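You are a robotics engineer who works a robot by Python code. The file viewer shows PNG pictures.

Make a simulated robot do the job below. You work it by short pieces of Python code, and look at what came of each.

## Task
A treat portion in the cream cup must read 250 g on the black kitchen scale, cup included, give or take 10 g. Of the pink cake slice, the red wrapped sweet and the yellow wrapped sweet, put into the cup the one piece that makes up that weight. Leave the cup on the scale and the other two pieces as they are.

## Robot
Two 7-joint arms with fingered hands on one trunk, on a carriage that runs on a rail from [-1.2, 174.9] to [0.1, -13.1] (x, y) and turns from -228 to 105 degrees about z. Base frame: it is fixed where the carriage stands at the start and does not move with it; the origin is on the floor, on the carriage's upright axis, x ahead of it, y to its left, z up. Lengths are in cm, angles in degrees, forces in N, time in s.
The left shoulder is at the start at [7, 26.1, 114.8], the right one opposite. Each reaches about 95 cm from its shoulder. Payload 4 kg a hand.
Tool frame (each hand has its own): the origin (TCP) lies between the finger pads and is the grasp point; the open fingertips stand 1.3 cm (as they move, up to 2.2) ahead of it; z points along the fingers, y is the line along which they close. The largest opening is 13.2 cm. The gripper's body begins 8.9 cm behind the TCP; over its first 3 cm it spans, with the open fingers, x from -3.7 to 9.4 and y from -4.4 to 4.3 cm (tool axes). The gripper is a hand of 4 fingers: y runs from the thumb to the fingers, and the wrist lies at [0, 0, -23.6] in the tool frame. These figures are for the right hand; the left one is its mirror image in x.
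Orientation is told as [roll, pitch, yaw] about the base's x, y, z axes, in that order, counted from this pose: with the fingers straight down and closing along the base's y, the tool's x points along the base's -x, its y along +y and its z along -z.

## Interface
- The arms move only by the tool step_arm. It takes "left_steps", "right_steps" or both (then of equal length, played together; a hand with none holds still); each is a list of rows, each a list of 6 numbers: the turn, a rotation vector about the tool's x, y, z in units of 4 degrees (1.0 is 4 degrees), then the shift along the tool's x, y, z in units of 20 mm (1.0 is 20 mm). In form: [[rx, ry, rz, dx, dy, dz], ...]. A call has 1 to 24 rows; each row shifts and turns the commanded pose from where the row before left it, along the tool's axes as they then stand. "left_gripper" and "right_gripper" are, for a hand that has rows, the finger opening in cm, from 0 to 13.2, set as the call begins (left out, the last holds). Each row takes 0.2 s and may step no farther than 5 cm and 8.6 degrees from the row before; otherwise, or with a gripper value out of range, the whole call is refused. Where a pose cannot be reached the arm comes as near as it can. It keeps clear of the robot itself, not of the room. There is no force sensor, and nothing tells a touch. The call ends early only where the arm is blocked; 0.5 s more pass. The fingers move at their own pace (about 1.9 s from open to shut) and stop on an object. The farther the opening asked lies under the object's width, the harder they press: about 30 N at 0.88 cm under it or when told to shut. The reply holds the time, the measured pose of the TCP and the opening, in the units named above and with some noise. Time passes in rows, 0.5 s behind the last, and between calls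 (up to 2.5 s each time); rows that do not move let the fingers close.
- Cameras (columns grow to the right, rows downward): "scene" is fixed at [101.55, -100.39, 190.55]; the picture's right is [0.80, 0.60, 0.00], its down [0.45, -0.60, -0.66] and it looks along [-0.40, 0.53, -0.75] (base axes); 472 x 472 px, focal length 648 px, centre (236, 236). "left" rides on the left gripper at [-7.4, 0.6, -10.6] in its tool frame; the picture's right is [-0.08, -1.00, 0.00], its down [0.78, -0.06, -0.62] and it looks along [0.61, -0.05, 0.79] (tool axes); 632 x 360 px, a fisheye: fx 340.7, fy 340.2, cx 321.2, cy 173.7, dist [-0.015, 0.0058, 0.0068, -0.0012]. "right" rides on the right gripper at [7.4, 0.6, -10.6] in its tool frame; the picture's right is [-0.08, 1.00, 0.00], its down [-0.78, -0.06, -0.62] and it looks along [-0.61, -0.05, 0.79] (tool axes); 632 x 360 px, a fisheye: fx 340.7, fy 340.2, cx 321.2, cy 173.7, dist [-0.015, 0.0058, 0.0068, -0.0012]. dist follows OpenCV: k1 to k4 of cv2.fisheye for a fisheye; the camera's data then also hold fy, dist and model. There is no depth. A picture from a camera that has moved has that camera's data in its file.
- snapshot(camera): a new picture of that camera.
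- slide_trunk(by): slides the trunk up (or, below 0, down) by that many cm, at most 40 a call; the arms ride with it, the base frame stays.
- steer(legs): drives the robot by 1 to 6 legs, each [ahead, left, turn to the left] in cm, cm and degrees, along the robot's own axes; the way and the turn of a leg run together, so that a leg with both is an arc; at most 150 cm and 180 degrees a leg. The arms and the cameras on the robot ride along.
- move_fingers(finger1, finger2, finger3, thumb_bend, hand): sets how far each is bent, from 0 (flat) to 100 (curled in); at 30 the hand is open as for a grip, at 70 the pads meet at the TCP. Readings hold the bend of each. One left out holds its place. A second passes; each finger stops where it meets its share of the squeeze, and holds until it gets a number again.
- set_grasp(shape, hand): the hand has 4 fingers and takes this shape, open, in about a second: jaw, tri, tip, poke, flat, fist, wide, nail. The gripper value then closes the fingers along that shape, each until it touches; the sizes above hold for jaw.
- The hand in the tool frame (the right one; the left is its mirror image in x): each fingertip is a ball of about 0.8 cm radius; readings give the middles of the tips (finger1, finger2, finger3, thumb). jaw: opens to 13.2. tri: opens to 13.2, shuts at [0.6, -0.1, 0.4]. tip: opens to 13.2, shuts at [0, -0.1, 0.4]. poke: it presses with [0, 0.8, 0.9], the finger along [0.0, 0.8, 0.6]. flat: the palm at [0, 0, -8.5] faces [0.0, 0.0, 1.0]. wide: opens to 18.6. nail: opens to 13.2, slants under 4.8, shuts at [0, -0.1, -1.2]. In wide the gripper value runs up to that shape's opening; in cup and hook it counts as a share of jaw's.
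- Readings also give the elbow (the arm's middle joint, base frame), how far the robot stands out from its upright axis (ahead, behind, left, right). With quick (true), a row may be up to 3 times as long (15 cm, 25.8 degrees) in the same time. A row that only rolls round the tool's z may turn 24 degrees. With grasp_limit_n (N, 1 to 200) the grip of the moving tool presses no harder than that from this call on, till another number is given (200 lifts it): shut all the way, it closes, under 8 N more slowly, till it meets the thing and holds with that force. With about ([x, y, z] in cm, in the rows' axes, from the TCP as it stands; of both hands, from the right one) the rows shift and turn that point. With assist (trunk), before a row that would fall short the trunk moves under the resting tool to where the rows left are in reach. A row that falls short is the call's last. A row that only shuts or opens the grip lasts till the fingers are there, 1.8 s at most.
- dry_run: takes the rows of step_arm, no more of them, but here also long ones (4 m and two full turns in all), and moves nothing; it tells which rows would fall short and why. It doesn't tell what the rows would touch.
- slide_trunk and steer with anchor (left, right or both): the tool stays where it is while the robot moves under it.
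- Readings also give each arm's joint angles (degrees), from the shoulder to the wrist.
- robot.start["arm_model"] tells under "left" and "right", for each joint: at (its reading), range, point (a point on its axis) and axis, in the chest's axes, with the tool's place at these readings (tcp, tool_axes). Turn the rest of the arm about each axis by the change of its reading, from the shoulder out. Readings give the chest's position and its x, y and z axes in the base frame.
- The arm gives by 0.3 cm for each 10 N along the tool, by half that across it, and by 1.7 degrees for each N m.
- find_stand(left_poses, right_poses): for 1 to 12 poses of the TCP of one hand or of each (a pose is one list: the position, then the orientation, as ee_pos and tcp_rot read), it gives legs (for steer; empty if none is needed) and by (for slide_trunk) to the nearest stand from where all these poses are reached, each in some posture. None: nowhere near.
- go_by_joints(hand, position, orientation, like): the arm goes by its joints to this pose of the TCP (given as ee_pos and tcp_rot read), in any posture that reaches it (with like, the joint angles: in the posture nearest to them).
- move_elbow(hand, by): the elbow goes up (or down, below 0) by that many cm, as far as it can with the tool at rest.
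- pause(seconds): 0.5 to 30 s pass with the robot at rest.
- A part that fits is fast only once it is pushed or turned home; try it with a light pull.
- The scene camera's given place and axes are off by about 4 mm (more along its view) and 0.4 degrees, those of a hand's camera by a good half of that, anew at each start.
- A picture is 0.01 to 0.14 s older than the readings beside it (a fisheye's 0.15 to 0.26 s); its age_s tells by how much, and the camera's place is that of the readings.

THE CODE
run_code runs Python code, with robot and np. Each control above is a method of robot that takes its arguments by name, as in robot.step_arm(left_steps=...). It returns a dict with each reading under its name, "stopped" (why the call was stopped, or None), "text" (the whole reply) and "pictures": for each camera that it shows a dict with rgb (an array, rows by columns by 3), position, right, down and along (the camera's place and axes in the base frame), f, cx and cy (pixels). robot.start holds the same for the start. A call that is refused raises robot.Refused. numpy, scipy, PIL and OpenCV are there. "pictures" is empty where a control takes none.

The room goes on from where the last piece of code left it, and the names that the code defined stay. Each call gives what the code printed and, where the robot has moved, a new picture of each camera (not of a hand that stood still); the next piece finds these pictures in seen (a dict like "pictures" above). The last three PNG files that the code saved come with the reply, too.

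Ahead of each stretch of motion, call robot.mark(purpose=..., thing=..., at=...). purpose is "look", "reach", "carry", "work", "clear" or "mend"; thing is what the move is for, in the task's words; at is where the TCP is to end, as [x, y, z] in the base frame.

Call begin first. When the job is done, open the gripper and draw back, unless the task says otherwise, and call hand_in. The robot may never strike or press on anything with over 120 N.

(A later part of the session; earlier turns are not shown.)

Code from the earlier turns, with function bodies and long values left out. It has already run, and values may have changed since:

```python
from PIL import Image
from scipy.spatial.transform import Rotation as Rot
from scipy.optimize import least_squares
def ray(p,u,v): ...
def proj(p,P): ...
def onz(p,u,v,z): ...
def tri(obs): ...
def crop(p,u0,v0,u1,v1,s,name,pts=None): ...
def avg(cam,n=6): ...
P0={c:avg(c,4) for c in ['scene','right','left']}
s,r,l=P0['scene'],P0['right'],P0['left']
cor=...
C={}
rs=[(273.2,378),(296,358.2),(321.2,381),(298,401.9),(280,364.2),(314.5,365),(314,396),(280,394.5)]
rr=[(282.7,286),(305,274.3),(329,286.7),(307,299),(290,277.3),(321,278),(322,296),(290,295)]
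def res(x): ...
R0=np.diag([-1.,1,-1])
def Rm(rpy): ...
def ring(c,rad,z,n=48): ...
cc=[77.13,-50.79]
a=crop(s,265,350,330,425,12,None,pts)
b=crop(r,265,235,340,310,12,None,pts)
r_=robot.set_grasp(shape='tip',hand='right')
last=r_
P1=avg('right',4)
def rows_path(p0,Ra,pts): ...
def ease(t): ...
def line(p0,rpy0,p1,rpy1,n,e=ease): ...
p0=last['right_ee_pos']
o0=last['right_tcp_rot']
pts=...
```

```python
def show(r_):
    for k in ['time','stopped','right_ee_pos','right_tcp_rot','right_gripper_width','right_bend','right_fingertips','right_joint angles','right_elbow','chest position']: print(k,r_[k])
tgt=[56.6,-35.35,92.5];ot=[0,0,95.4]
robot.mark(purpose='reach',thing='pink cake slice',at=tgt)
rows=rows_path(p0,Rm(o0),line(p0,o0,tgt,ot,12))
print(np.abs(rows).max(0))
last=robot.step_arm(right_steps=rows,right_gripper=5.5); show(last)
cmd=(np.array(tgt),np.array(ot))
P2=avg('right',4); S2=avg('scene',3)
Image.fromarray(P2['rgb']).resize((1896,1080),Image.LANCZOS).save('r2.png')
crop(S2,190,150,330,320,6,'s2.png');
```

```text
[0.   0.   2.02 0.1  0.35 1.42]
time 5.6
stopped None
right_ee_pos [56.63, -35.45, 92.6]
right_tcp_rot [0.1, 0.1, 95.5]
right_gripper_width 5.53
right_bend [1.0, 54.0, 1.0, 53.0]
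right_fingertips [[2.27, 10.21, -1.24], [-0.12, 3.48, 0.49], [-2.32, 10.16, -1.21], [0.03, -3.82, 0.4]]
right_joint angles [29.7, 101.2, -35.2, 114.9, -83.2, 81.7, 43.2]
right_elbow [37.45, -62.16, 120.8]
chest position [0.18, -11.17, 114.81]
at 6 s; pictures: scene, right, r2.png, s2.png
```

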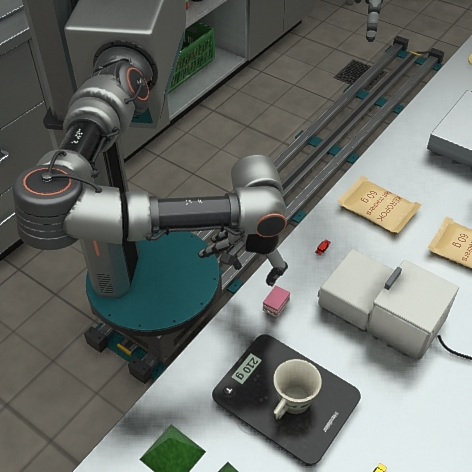

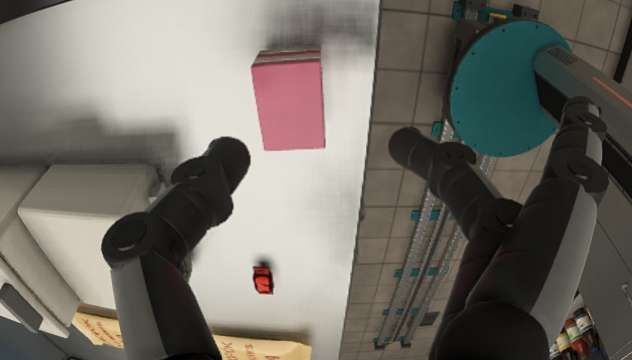

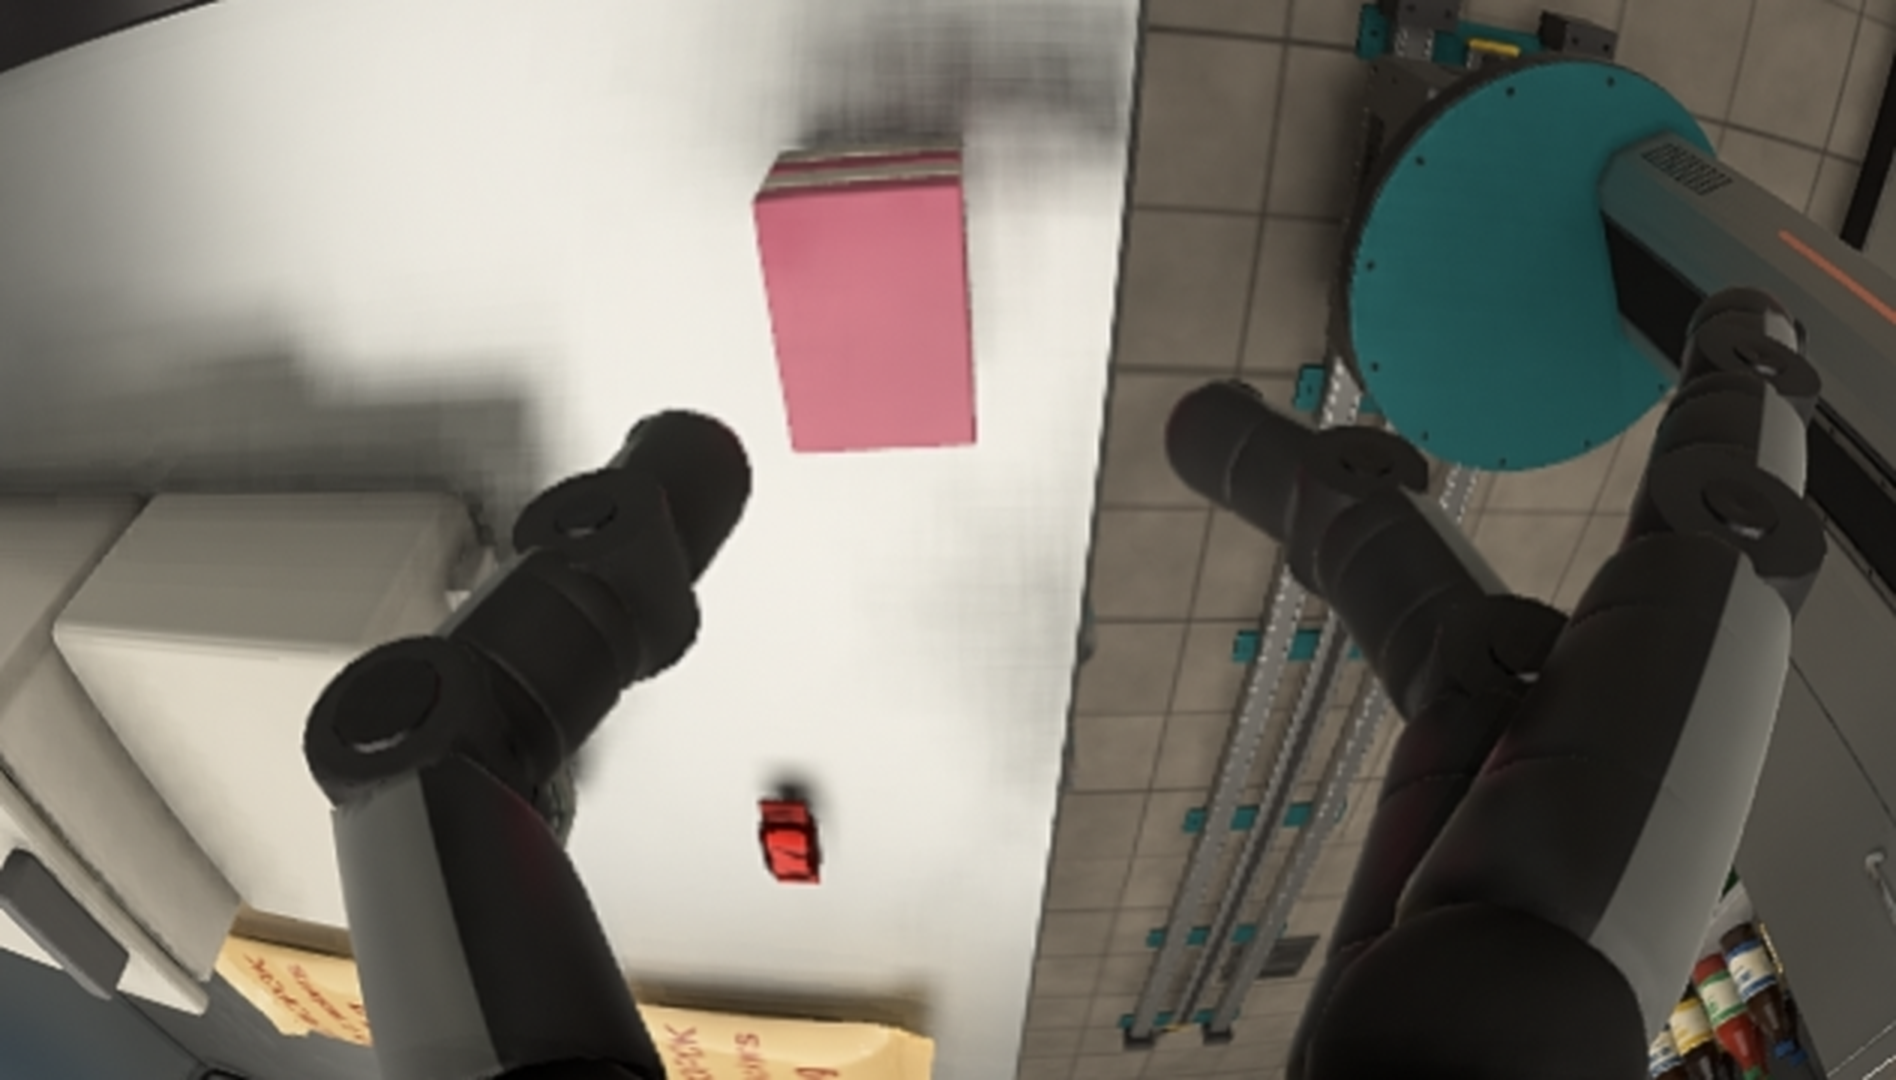

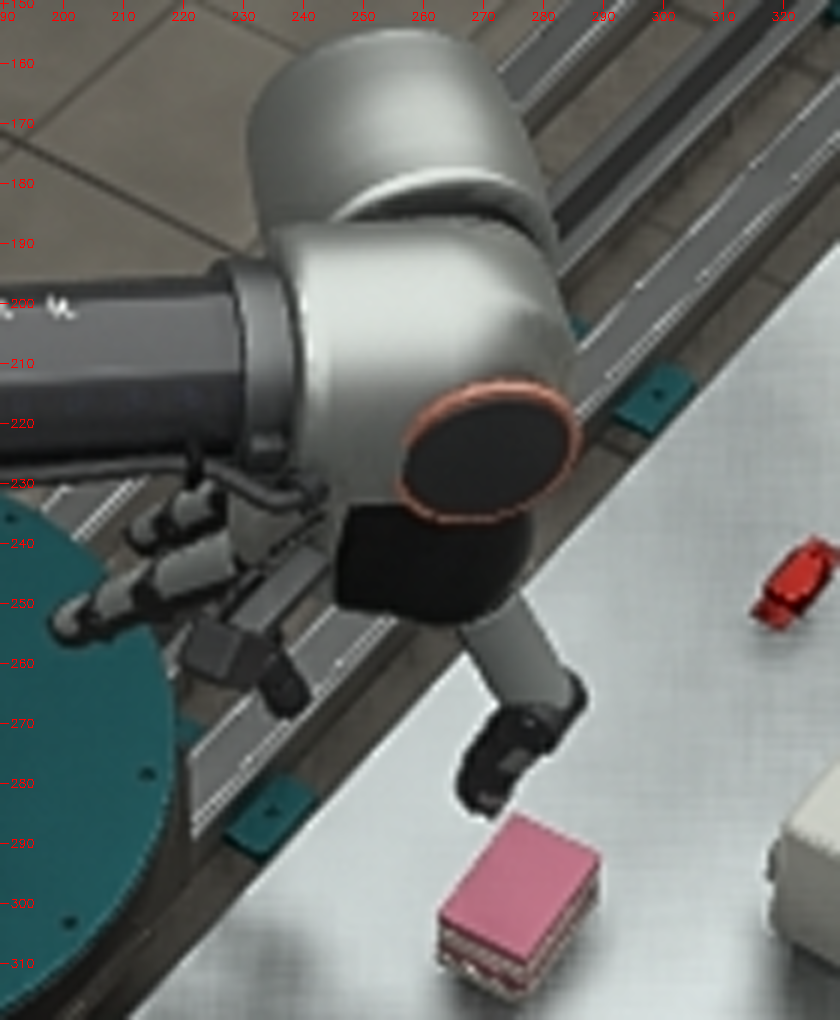

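```python
S3=avg('scene',3); P3=avg('right',3)
d=np.abs(S3['rgb'].astype(int)-P0['scene']['rgb']).sum(2).clip(0,255).astype(np.uint8)
d2=np.abs(S3['rgb'].astype(int)-S2['rgb']).sum(2).clip(0,255).astype(np.uint8)
Image.fromarray(np.hstack([d,d2])).resize((1888,944)).save('diff.png')
a=crop(S3,250,270,310,330,14,None); b=crop(P3,235,40,340,160,7,None)
Image.fromarray(np.hstack([a,b])).save('cake3.png')
print(P3['position'],P2['position'])
```

```text
[ 56.74 -42.65 103.39] [ 56.74 -42.65 103.39]
at 6 s; pictures: diff.png, cake3.png
```

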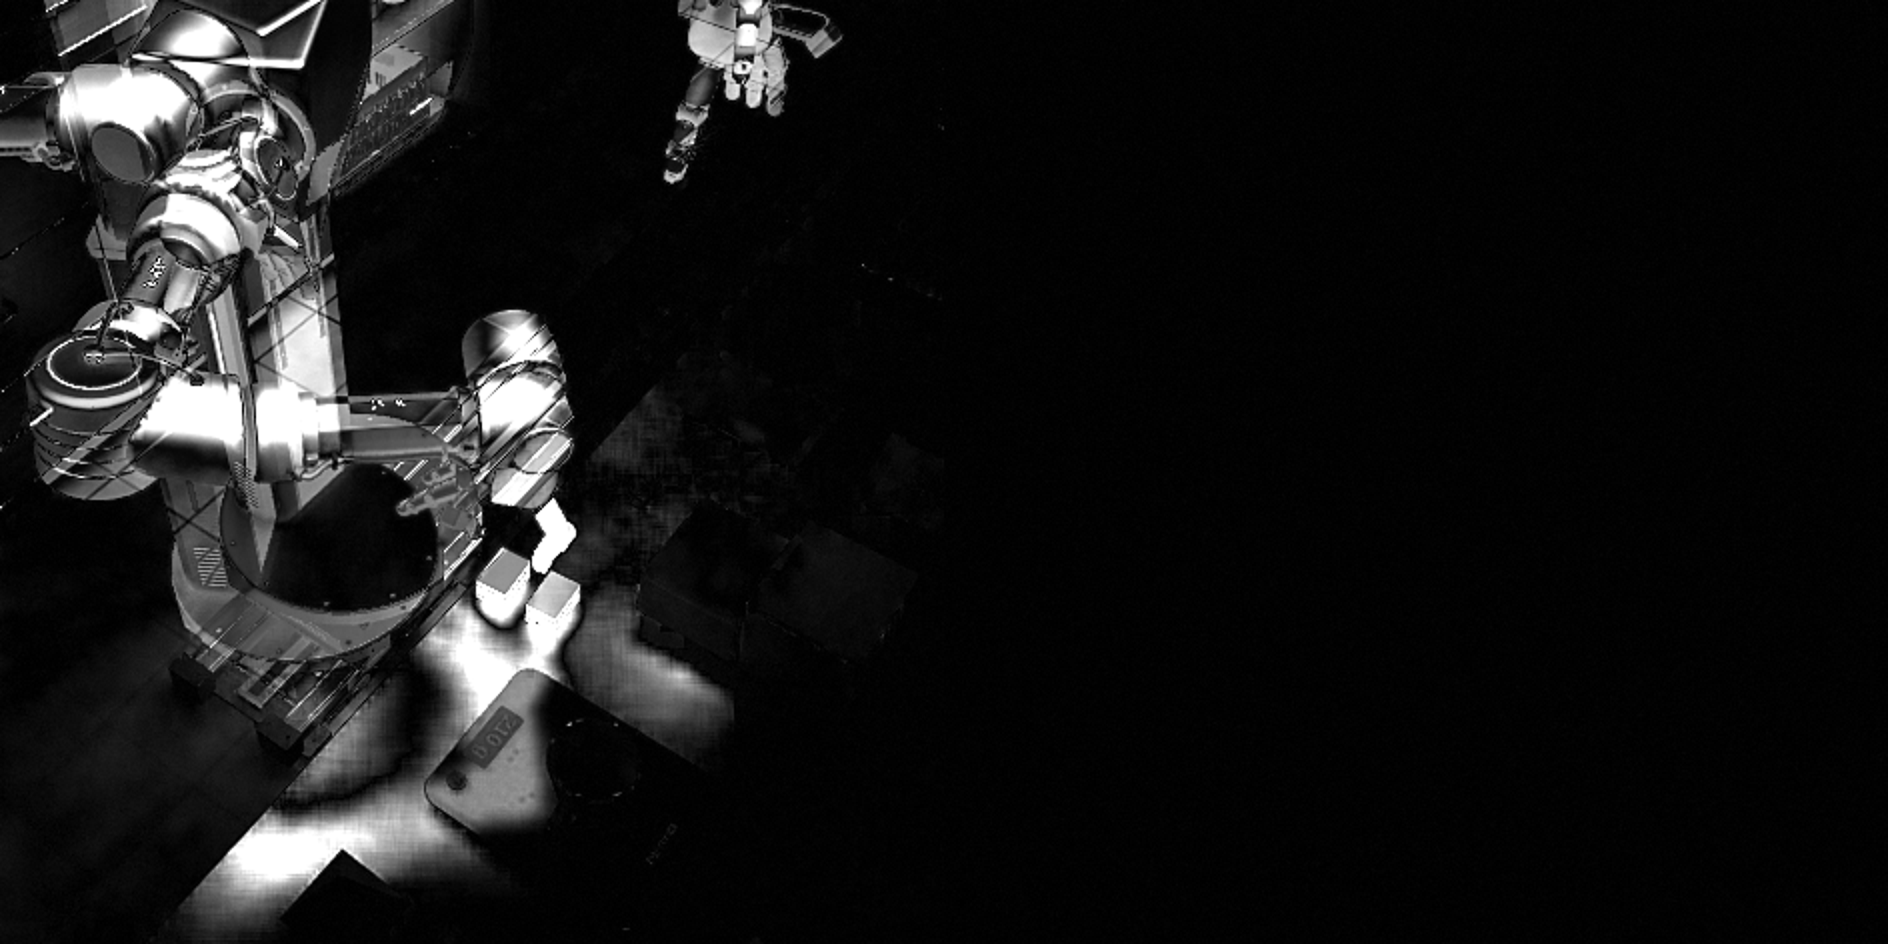

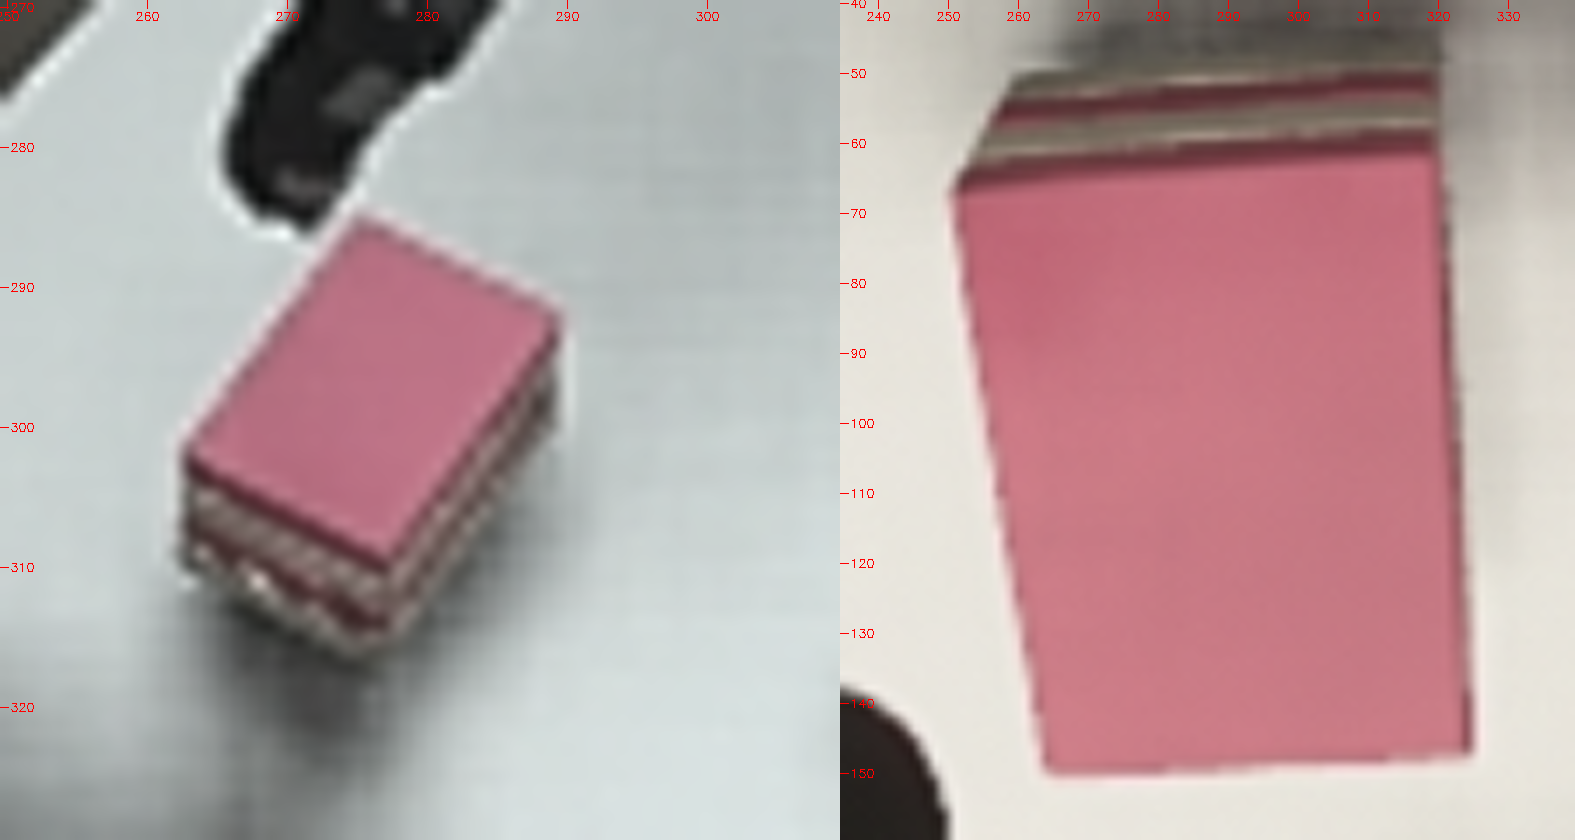

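```python
def sc(x,y): return (250+x/14-.5,270+y/14-.5)
def rc(x,y): return (235+(x-840)/7-.5,40+y/7-.5)
cs={'A':sc(358,213),'B':sc(563,315),'C':sc(388,562),'D':sc(182,452)}
cr={'A':rc(1470,756),'B':rc(1044,775),'C':rc(951,193),'D':rc(1437,153)}
for k in cs: print(k,onz(S3,*cs[k],86.9),onz(P3,*cr[k],86.9),tri([(S3,*cs[k]),(P3,*cr[k])]))
q=robot.snapshot(camera='right'); print(q['text']); print({k:v for k,v in q['pictures']['right'].items() if k!='rgb'})
Image.fromarray(q['pictures']['right']['rgb']).save('r4.png')
```

```text
A [ 60.38 -32.64  86.9 ] [ 56.31 -31.72  86.9 ] (array([ 56.04, -25.17,  76.24]), [array([ 0.9, -1.7]), array([-0. , -4.4])])
B [ 63.73 -32.38  86.9 ] [ 59.88 -31.49  86.9 ] (array([ 61.15, -27.4 ,  80.1 ]), [array([ 0.9, -1.8]), array([-0.1, -5.2])])
C [ 64.16 -37.38  86.9 ] [ 60.23 -36.68  86.9 ] (array([ 61.77, -33.96,  80.53]), [array([-1.7,  1.2]), array([-2.1,  5.4])])
D [ 60.8  -37.57  86.9 ] [ 56.67 -36.97  86.9 ] (array([ 57.1 , -33.29,  78.45]), [array([-3.8,  1.7]), array([-6.2,  9.2])])
taken
{'position': array([ 56.74, -42.65, 103.39]), 'right': array([-1.  , -0.02,  0.  ]), 'down': array([-0.01,  0.79,  0.62]), 'along': array([-0.01,  0.61, -0.79]), 'f': 340.7, 'cx': 321.2, 'cy': 173.7, 'fy': 340.2, 'dist': array([-0.01,  0.01,  0.01, -0.  ]), 'model': 'fisheye', 'age_s': 0.242}
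at 6 s; pictures: r4.png
```

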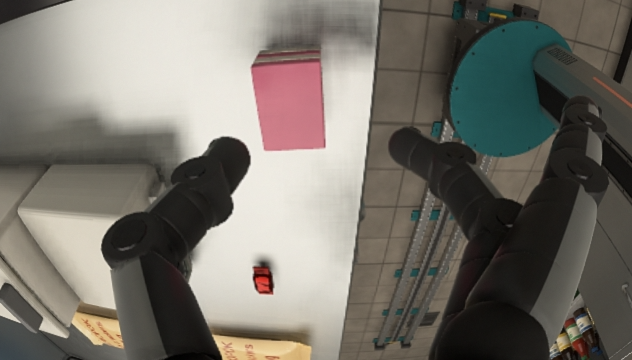

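```python
last=robot.pause(seconds=0.5); show(last)
S4=avg('scene',3); P4=avg('right',3)
a=crop(S4,250,270,330,330,12,None); b=crop(P4,140,30,340,174,5,None)
Image.fromarray(np.hstack([a,b])).save('cake4.png')
```

```text
time 6.2
stopped None
right_ee_pos [56.63, -35.46, 92.59]
right_tcp_rot [0.0, 0.1, 95.5]
right_gripper_width 5.53
right_bend [1.0, 54.0, 1.0, 53.0]
right_fingertips [[2.27, 10.21, -1.24], [-0.12, 3.48, 0.49], [-2.32, 10.16, -1.21], [0.03, -3.82, 0.4]]
right_joint angles [29.7, 101.2, -35.2, 114.9, -83.2, 81.6, 43.2]
right_elbow [37.45, -62.16, 120.8]
chest position [0.17, -11.17, 114.81]
at 6 s; pictures: scene, cake4.png
```

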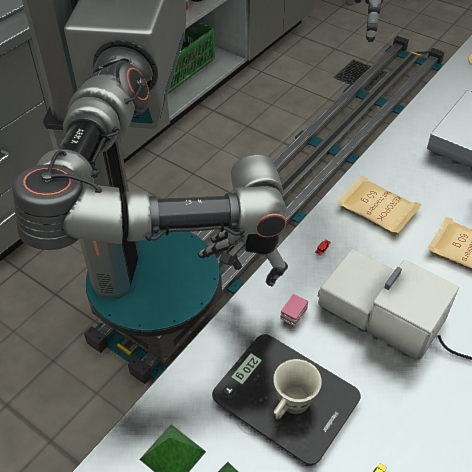

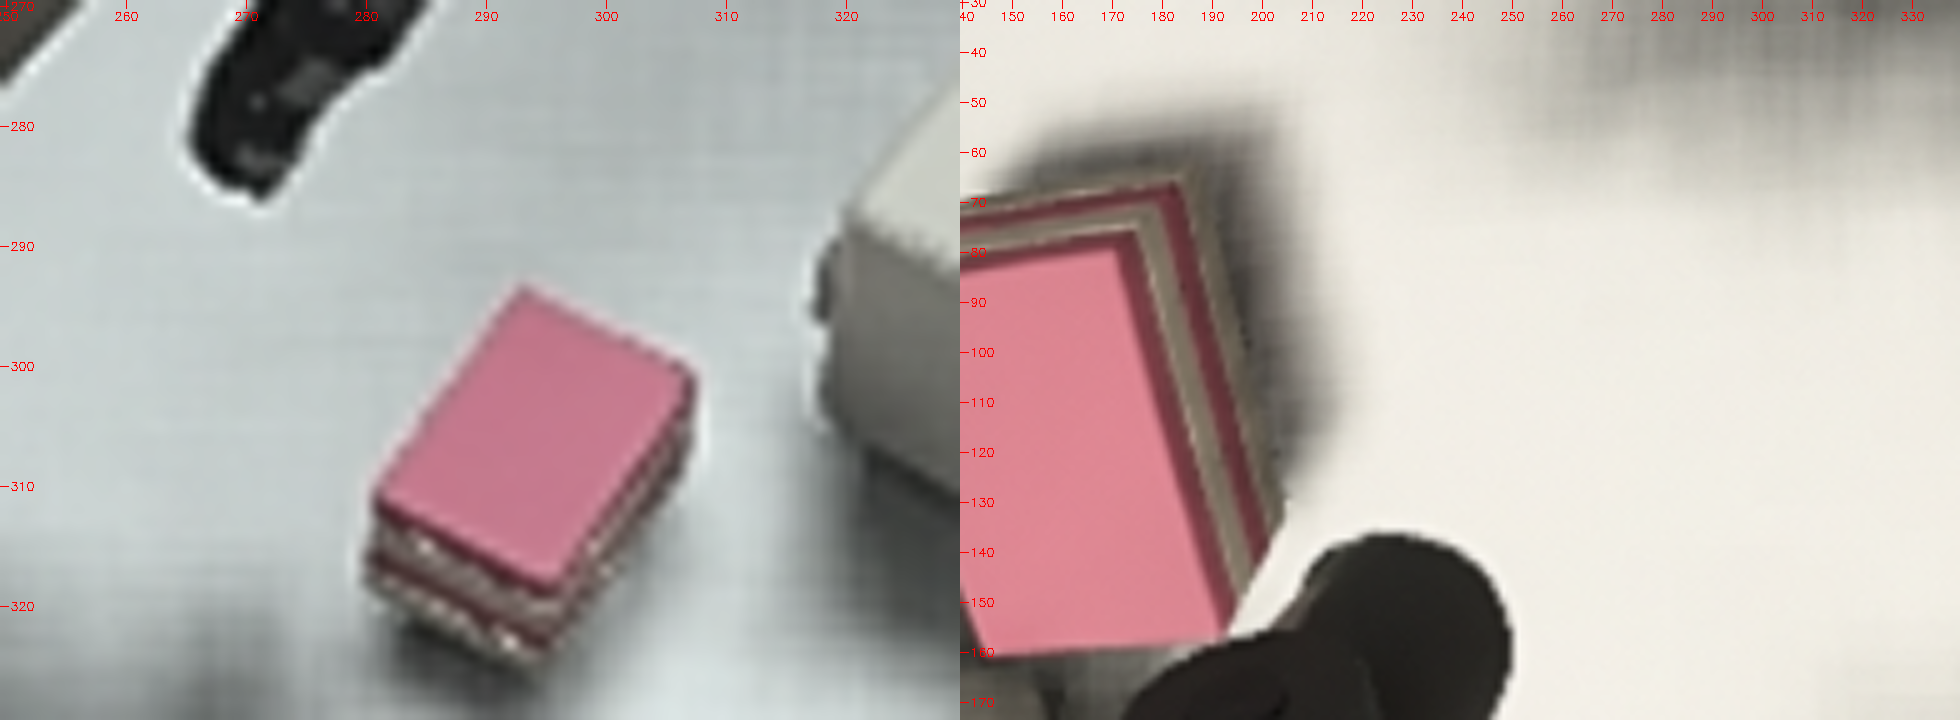

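```python
last=robot.pause(seconds=0.5); print(last['time'])
S5=avg('scene',3); P5=avg('right',3)
print('change scene',np.abs(S5['rgb'].astype(int)-S4['rgb'])[285:335,270:320].max(),'hand',np.abs(P5['rgb'].astype(int)-P4['rgb'])[50:170,100:215].mean())
a=crop(S5,270,280,330,340,14,None); b=crop(P5,95,50,225,170,7,None)
Image.fromarray(np.hstack([a,b])).save('cake5.png')
Image.fromarray(P5['rgb']).resize((1896,1080),Image.LANCZOS).save('r5.png')
```

```text
6.7
change scene 5 hand 4.741666666666666
at 7 s; pictures: scene, cake5.png, r5.png
```

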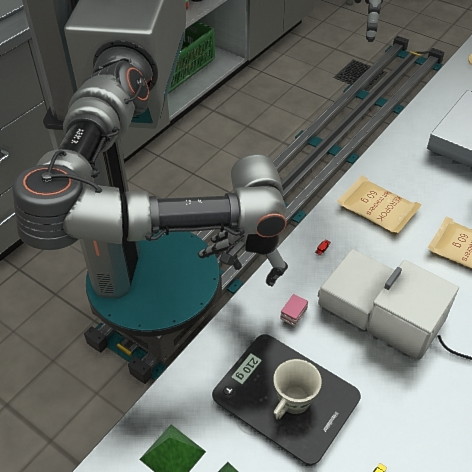

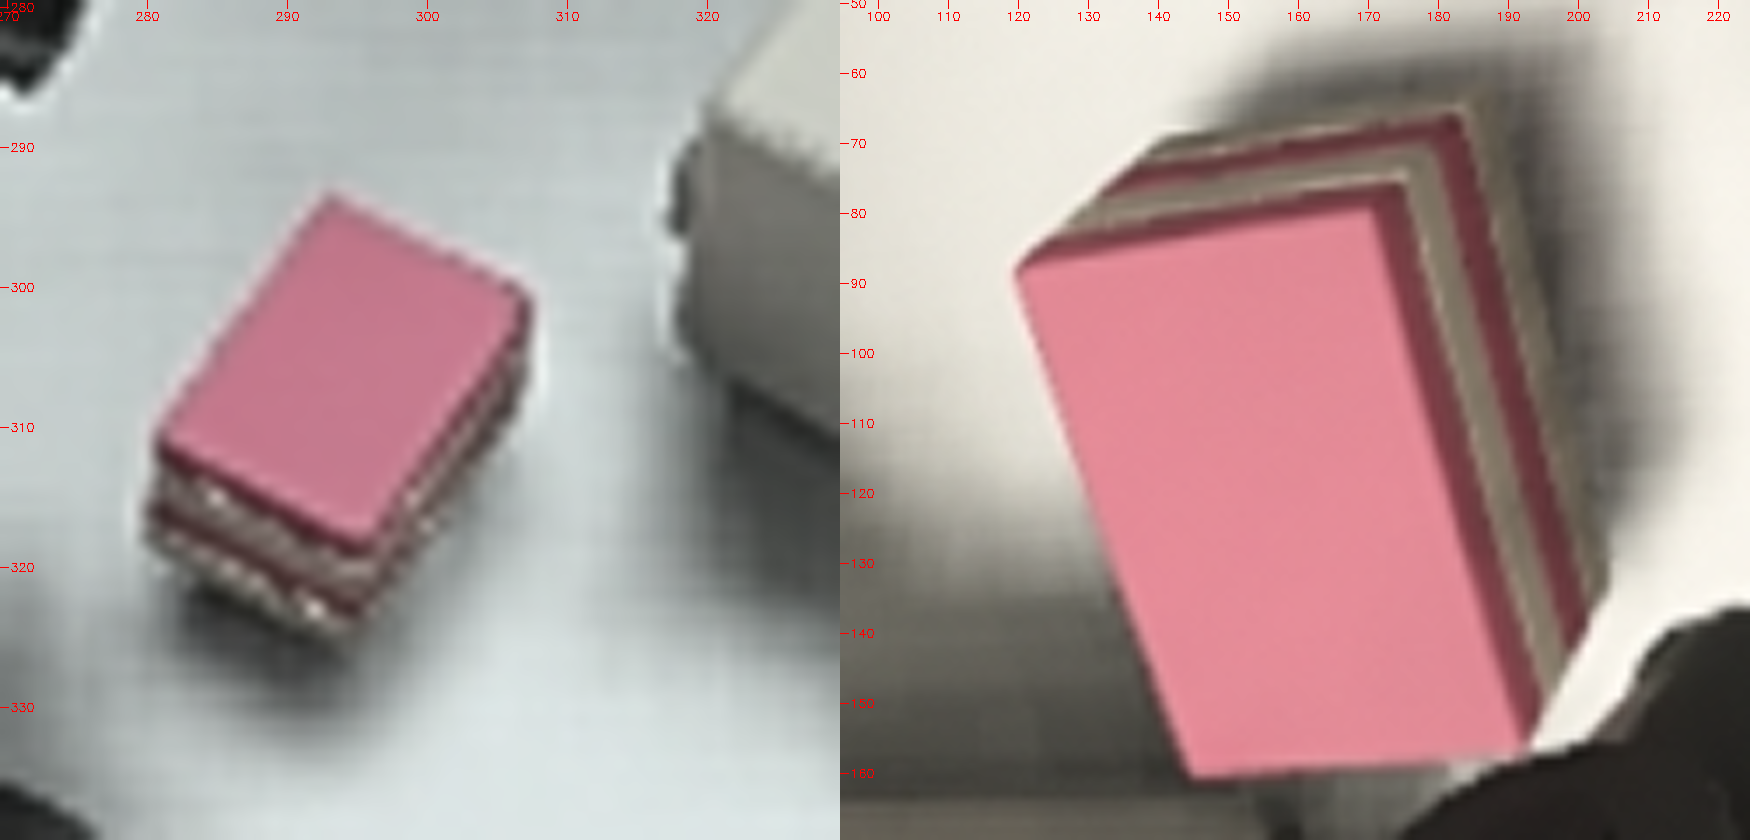

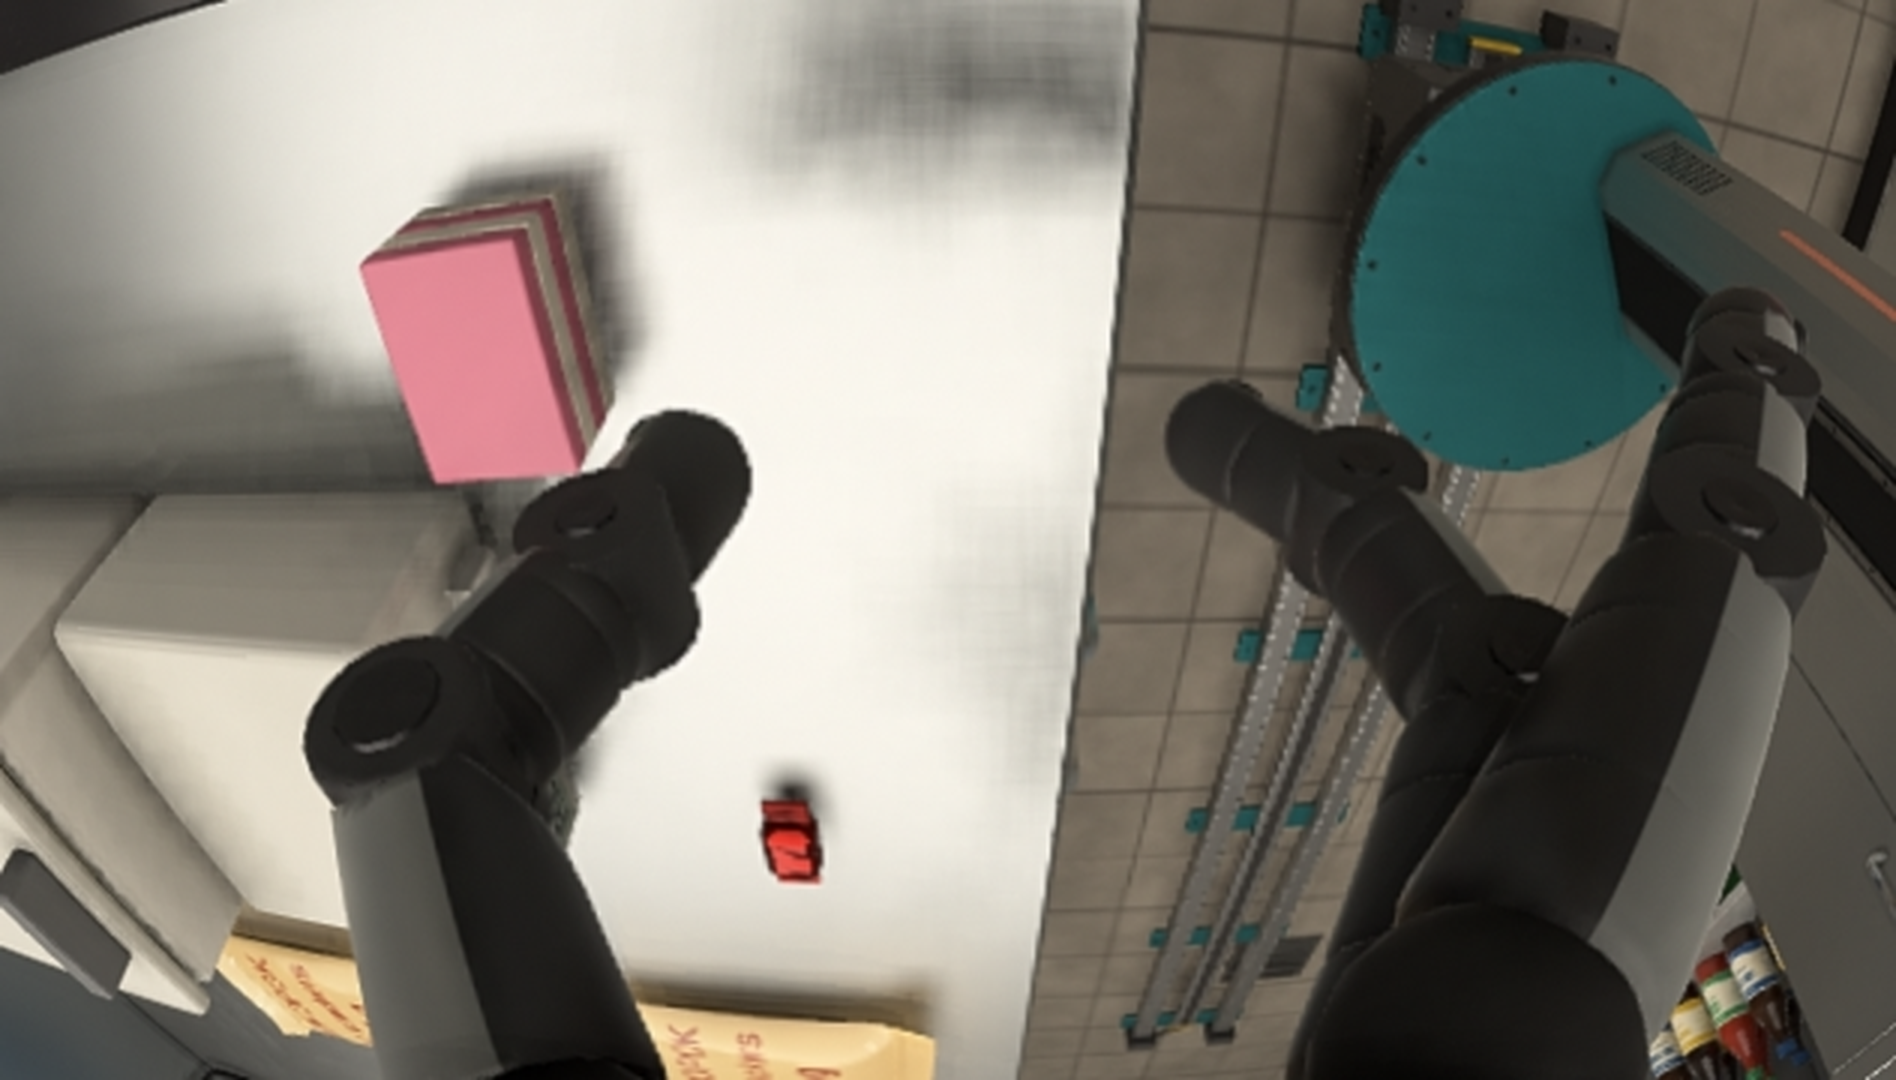

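```python
def sc(x,y): return (270+x/14-.5,280+y/14-.5)
def rc(x,y): return (95+(x-840)/7-.5,50+y/7-.5)
def c1(x,y): return (250+x/14-.5,5+y/14-.5)
# corner signs (sx,sy,top)
obs=[]
A,B,Cc,D=(-1,1),(1,1),(1,-1),(-1,-1)
for sg,k in [(A,'A-+'),(B,'B++'),(Cc,'C+-'),(D,'D--')]:
    for (p,u,v),cam in zip(cor[k],['s','r','l']): obs.append((0,sg,1,cam,p,u,v,1.0))
obs+=[(0,D,0,'s',s,237.8,297.8,1.5),(0,Cc,0,'s',s,251.3,305.5,1.5),(0,D,0,'r',r,377.5,151.6,1.5),(0,A,0,'r',r,409.8,147.6,1.5)]
for sg,xy in [(D,(240,213)),(A,(815,412)),(B,(678,760)),(Cc,(120,572))]: obs.append((0,sg,1,'r',P1,*c1(*xy),1.0))
for sg,xy in [(A,(328,190)),(B,(532,290)),(Cc,(362,538)),(D,(156,434))]: obs.append((1,sg,1,'s',S5,*sc(*xy),1.0))
for sg,xy in [(A,(1522,757)),(B,(1190,779)),(Cc,(1013,270)),(D,(1371,207))]: obs.append((1,sg,1,'r',P5,*rc(*xy),1.0))
for sg,xy in [(A,(1610,575)),(Cc,(1160,138)),(D,(1478,92))]: obs.append((1,sg,0,'r',P5,*rc(*xy),2.0))
fixed=[[('s',s,250.2,352.7),('r',r,317,212.5)],[('s',s,261.2,359.7),('r',r,318.7,223)],[('s',s,241.5,384),('r',r,282.7,225.6)],[('s',s,230.8,376.5),('r',r,280,214.8)],
 [('s',s,323.2,246.5),('r',P1,392.7,126.5),('r',P5,263.3,281.5)]]
def adj(p,e):
    M=np.array([p['right'],p['down'],p['along']]).T; U,_,V=np.linalg.svd(M); M=U@V
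    q=dict(p); q['position']=np.array(p['position'])+M@e[:3]; N=M@Rot.from_rotvec(e[3:],degrees=True).as_matrix()
    q['right'],q['down'],q['along']=N.T; return q
def corner(pose,dim,sg,top):
    c,sn=np.cos(np.radians(pose[2])),np.sin(np.radians(pose[2])); a,b=sg[0]*dim[0]/2,sg[1]*dim[1]/2
    return np.array([pose[0]+c*a-sn*b,pose[1]+sn*a+c*b,dim[3]+top*dim[2]])
def unpack(x): return dict(s=x[:6],r=x[6:12],l=x[12:18]),[x[18:21],x[21:24]],x[24:28],x[28:32],x[32:].reshape(-1,3)
def res(x):
    E,po,dim,cup,F=unpack(x); o=[]
    for i,sg,top,cam,p,u,v,w in obs: o+=list((proj(adj(p,E[cam]),corner(po[i],dim,sg,top))-[u,v])/(0.5*w))
    for X,L in zip(F,fixed):
        for cam,p,u,v in L: o+=list((proj(adj(p,E[cam]),X)-[u,v])/0.7)
    for cam,p,L in [('s',s,rs),('r',r,rr)]:
        for u,v in L: o.append((np.hypot(*(onz(adj(p,E[cam]),u,v,cup[2])[:2]-cup[:2]))-cup[3])/0.08)
    o+=list(E['s']/[.3,.3,.6,.3,.3,.3])+list(E['r']/[.18,.18,.25,.2,.2,.2])+list(E['l']/[.18,.18,.25,.2,.2,.2])
    return o
x0=np.r_[np.zeros(18),56.6,-35.4,5,66,-35,5,3.35,5,2.8,84.1,77.1,-50.8,93,4.08,np.concatenate([tri([o[1:] for o in L])[0] for L in fixed])]
f=least_squares(res,x0); E,po,dim,cup,F=unpack(f.x)
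sd=np.sqrt(np.diag(np.linalg.inv(f.jac.T@f.jac)))
print(E,po,dim,cup,F,sep='\n'); print('sd',sd[18:32]); print(f.fun)
def tool2base(r_,v): return np.array(r_['right_ee_pos'])+Rm(r_['right_tcp_rot'])@np.array(v)
pts=[]
for t in last['right_fingertips']:
    c=tool2base(last,t); dv=c-P5['position']; dv/=np.linalg.norm(dv); e1=np.cross(dv,[0,0,1]); e1/=np.linalg.norm(e1); e2=np.cross(dv,e1)
    pts+=[c+0.8*(np.cos(a)*e1+np.sin(a)*e2) for a in np.linspace(0,6.28,20)]
crop(adj(P5,E['r']),90,40,632,300,3,'tips.png',pts+[corner(po[1],dim,sg,t) for sg in (A,B,Cc,D) for t in (0,1)]);
```

```text
{'s': array([-0.01, -0.16,  0.21,  0.46, -0.02,  0.2 ]), 'r': array([ 0.14, -0.06, -0.25, -0.16,  0.34,  0.07]), 'l': array([-0.2 ,  0.07,  0.33, -0.12, -0.26, -0.05])}
[array([ 56.06, -34.97,   4.59]), array([ 65.7 , -34.08,   3.91])]
[ 3.32  4.98  2.74 85.17]
[ 76.49 -50.23  93.64   4.06]
[[ 64.73 -47.3   86.88]
 [ 67.23 -47.25  86.86]
 [ 67.33 -53.41  86.93]
 [ 64.83 -53.4   86.86]
 [ 61.32 -16.32  85.98]]
sd [0.08 0.07 0.38 0.08 0.09 0.3  0.03 0.03 0.06 0.21 0.12 0.1  0.22 0.02]
[ 0.27  0.09  1.15  0.61 -1.14  0.71 -0.04  0.04 -0.26  1.25 -0.39  0.42
 -0.52 -0.69 -0.13 -0.23  0.76 -0.05  0.51 -0.45  0.63  0.06  0.21 -0.85
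 -0.18  0.21  0.63 -0.53 -0.7  -0.21  0.01 -0.32 -0.49 -0.15  0.15 -0.8
 -0.21 -0.24 -0.83  0.19  0.36 -0.09  0.87  0.39  0.08  0.44 -0.56 -0.15
  0.15 -0.81  0.92 -0.96 -0.12 -0.21 -0.83  1.24 -0.25  1.29 -0.33  0.29
  1.43 -0.91 -0.09  0.06  0.09  0.04  0.14 -0.09 -0.14 -0.07  0.46 -0.26
 -0.45 -0.22 -0.16  0.09  0.15  0.07 -1.29 -0.01  0.68  0.53 -0.44 -0.31
 -0.51  0.48 -0.58  0.81 -0.61  1.39 -0.72  0.47  0.14  0.54 -0.41  0.02
  0.21 -0.91  0.27 -0.58 -0.03 -0.55  0.35  1.53 -0.08  0.66  0.8  -0.34
 -0.99 -0.79  1.68  0.36 -1.13  0.41  1.32 -0.6  -1.31 -0.25]
at 7 s; pictures: tips.png
```

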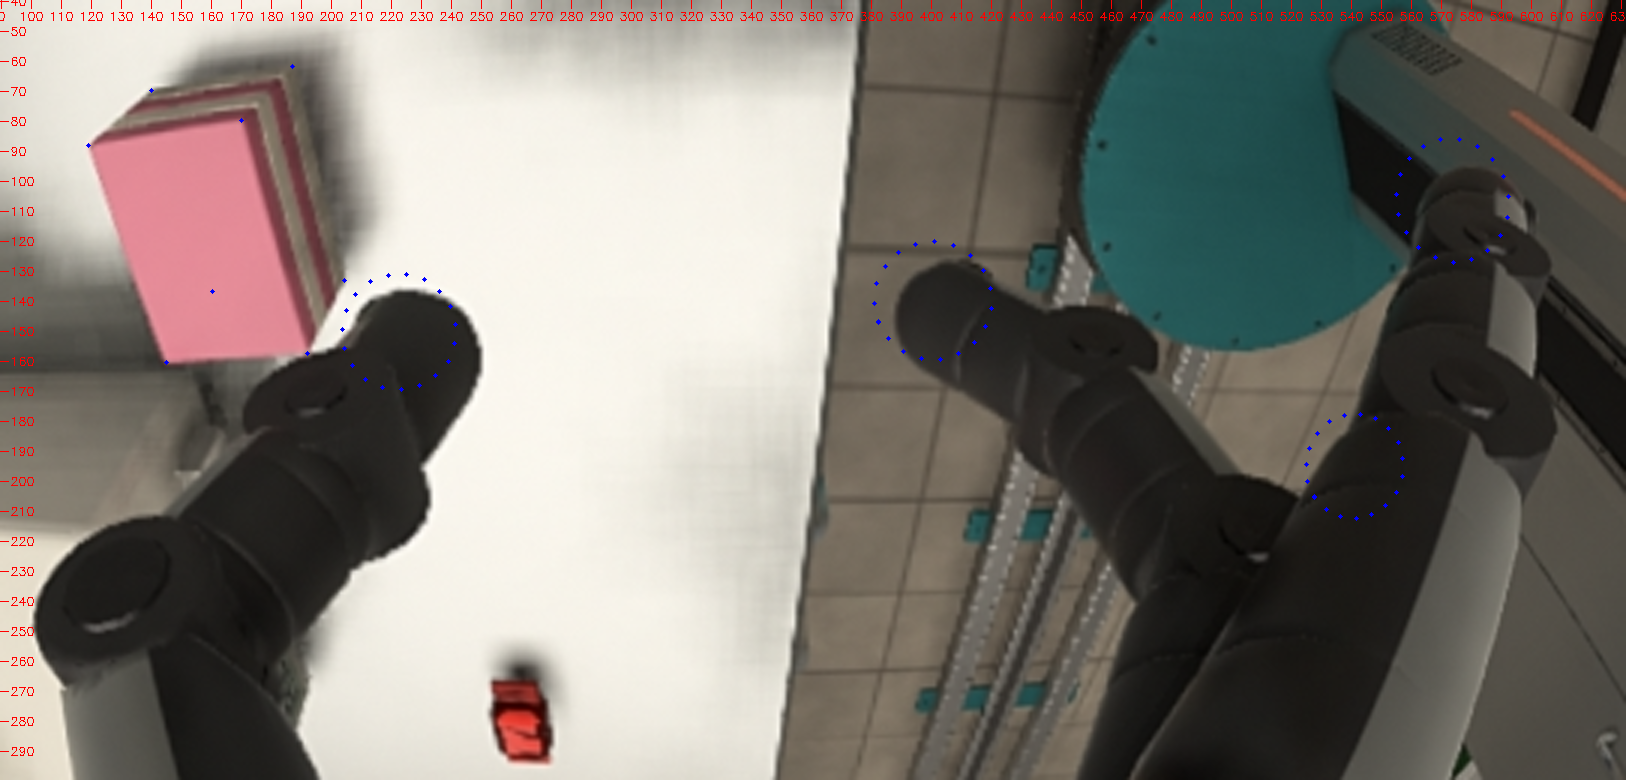

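```python
a=crop(P5,195,120,265,190,10,None); b=crop(P5,375,110,445,180,10,None)
Image.fromarray(np.hstack([a,b])).save('tips2.png')
a=crop(P1,220,115,380,300,6,'app1.png')
a=crop(S5,305,235,470,365,7,'appS.png')
print(last['right_fingertips'])
```

```text
[[2.27, 10.21, -1.24], [-0.12, 3.48, 0.49], [-2.32, 10.16, -1.21], [0.03, -3.82, 0.4]]
at 7 s; pictures: tips2.png, app1.png, appS.png
```

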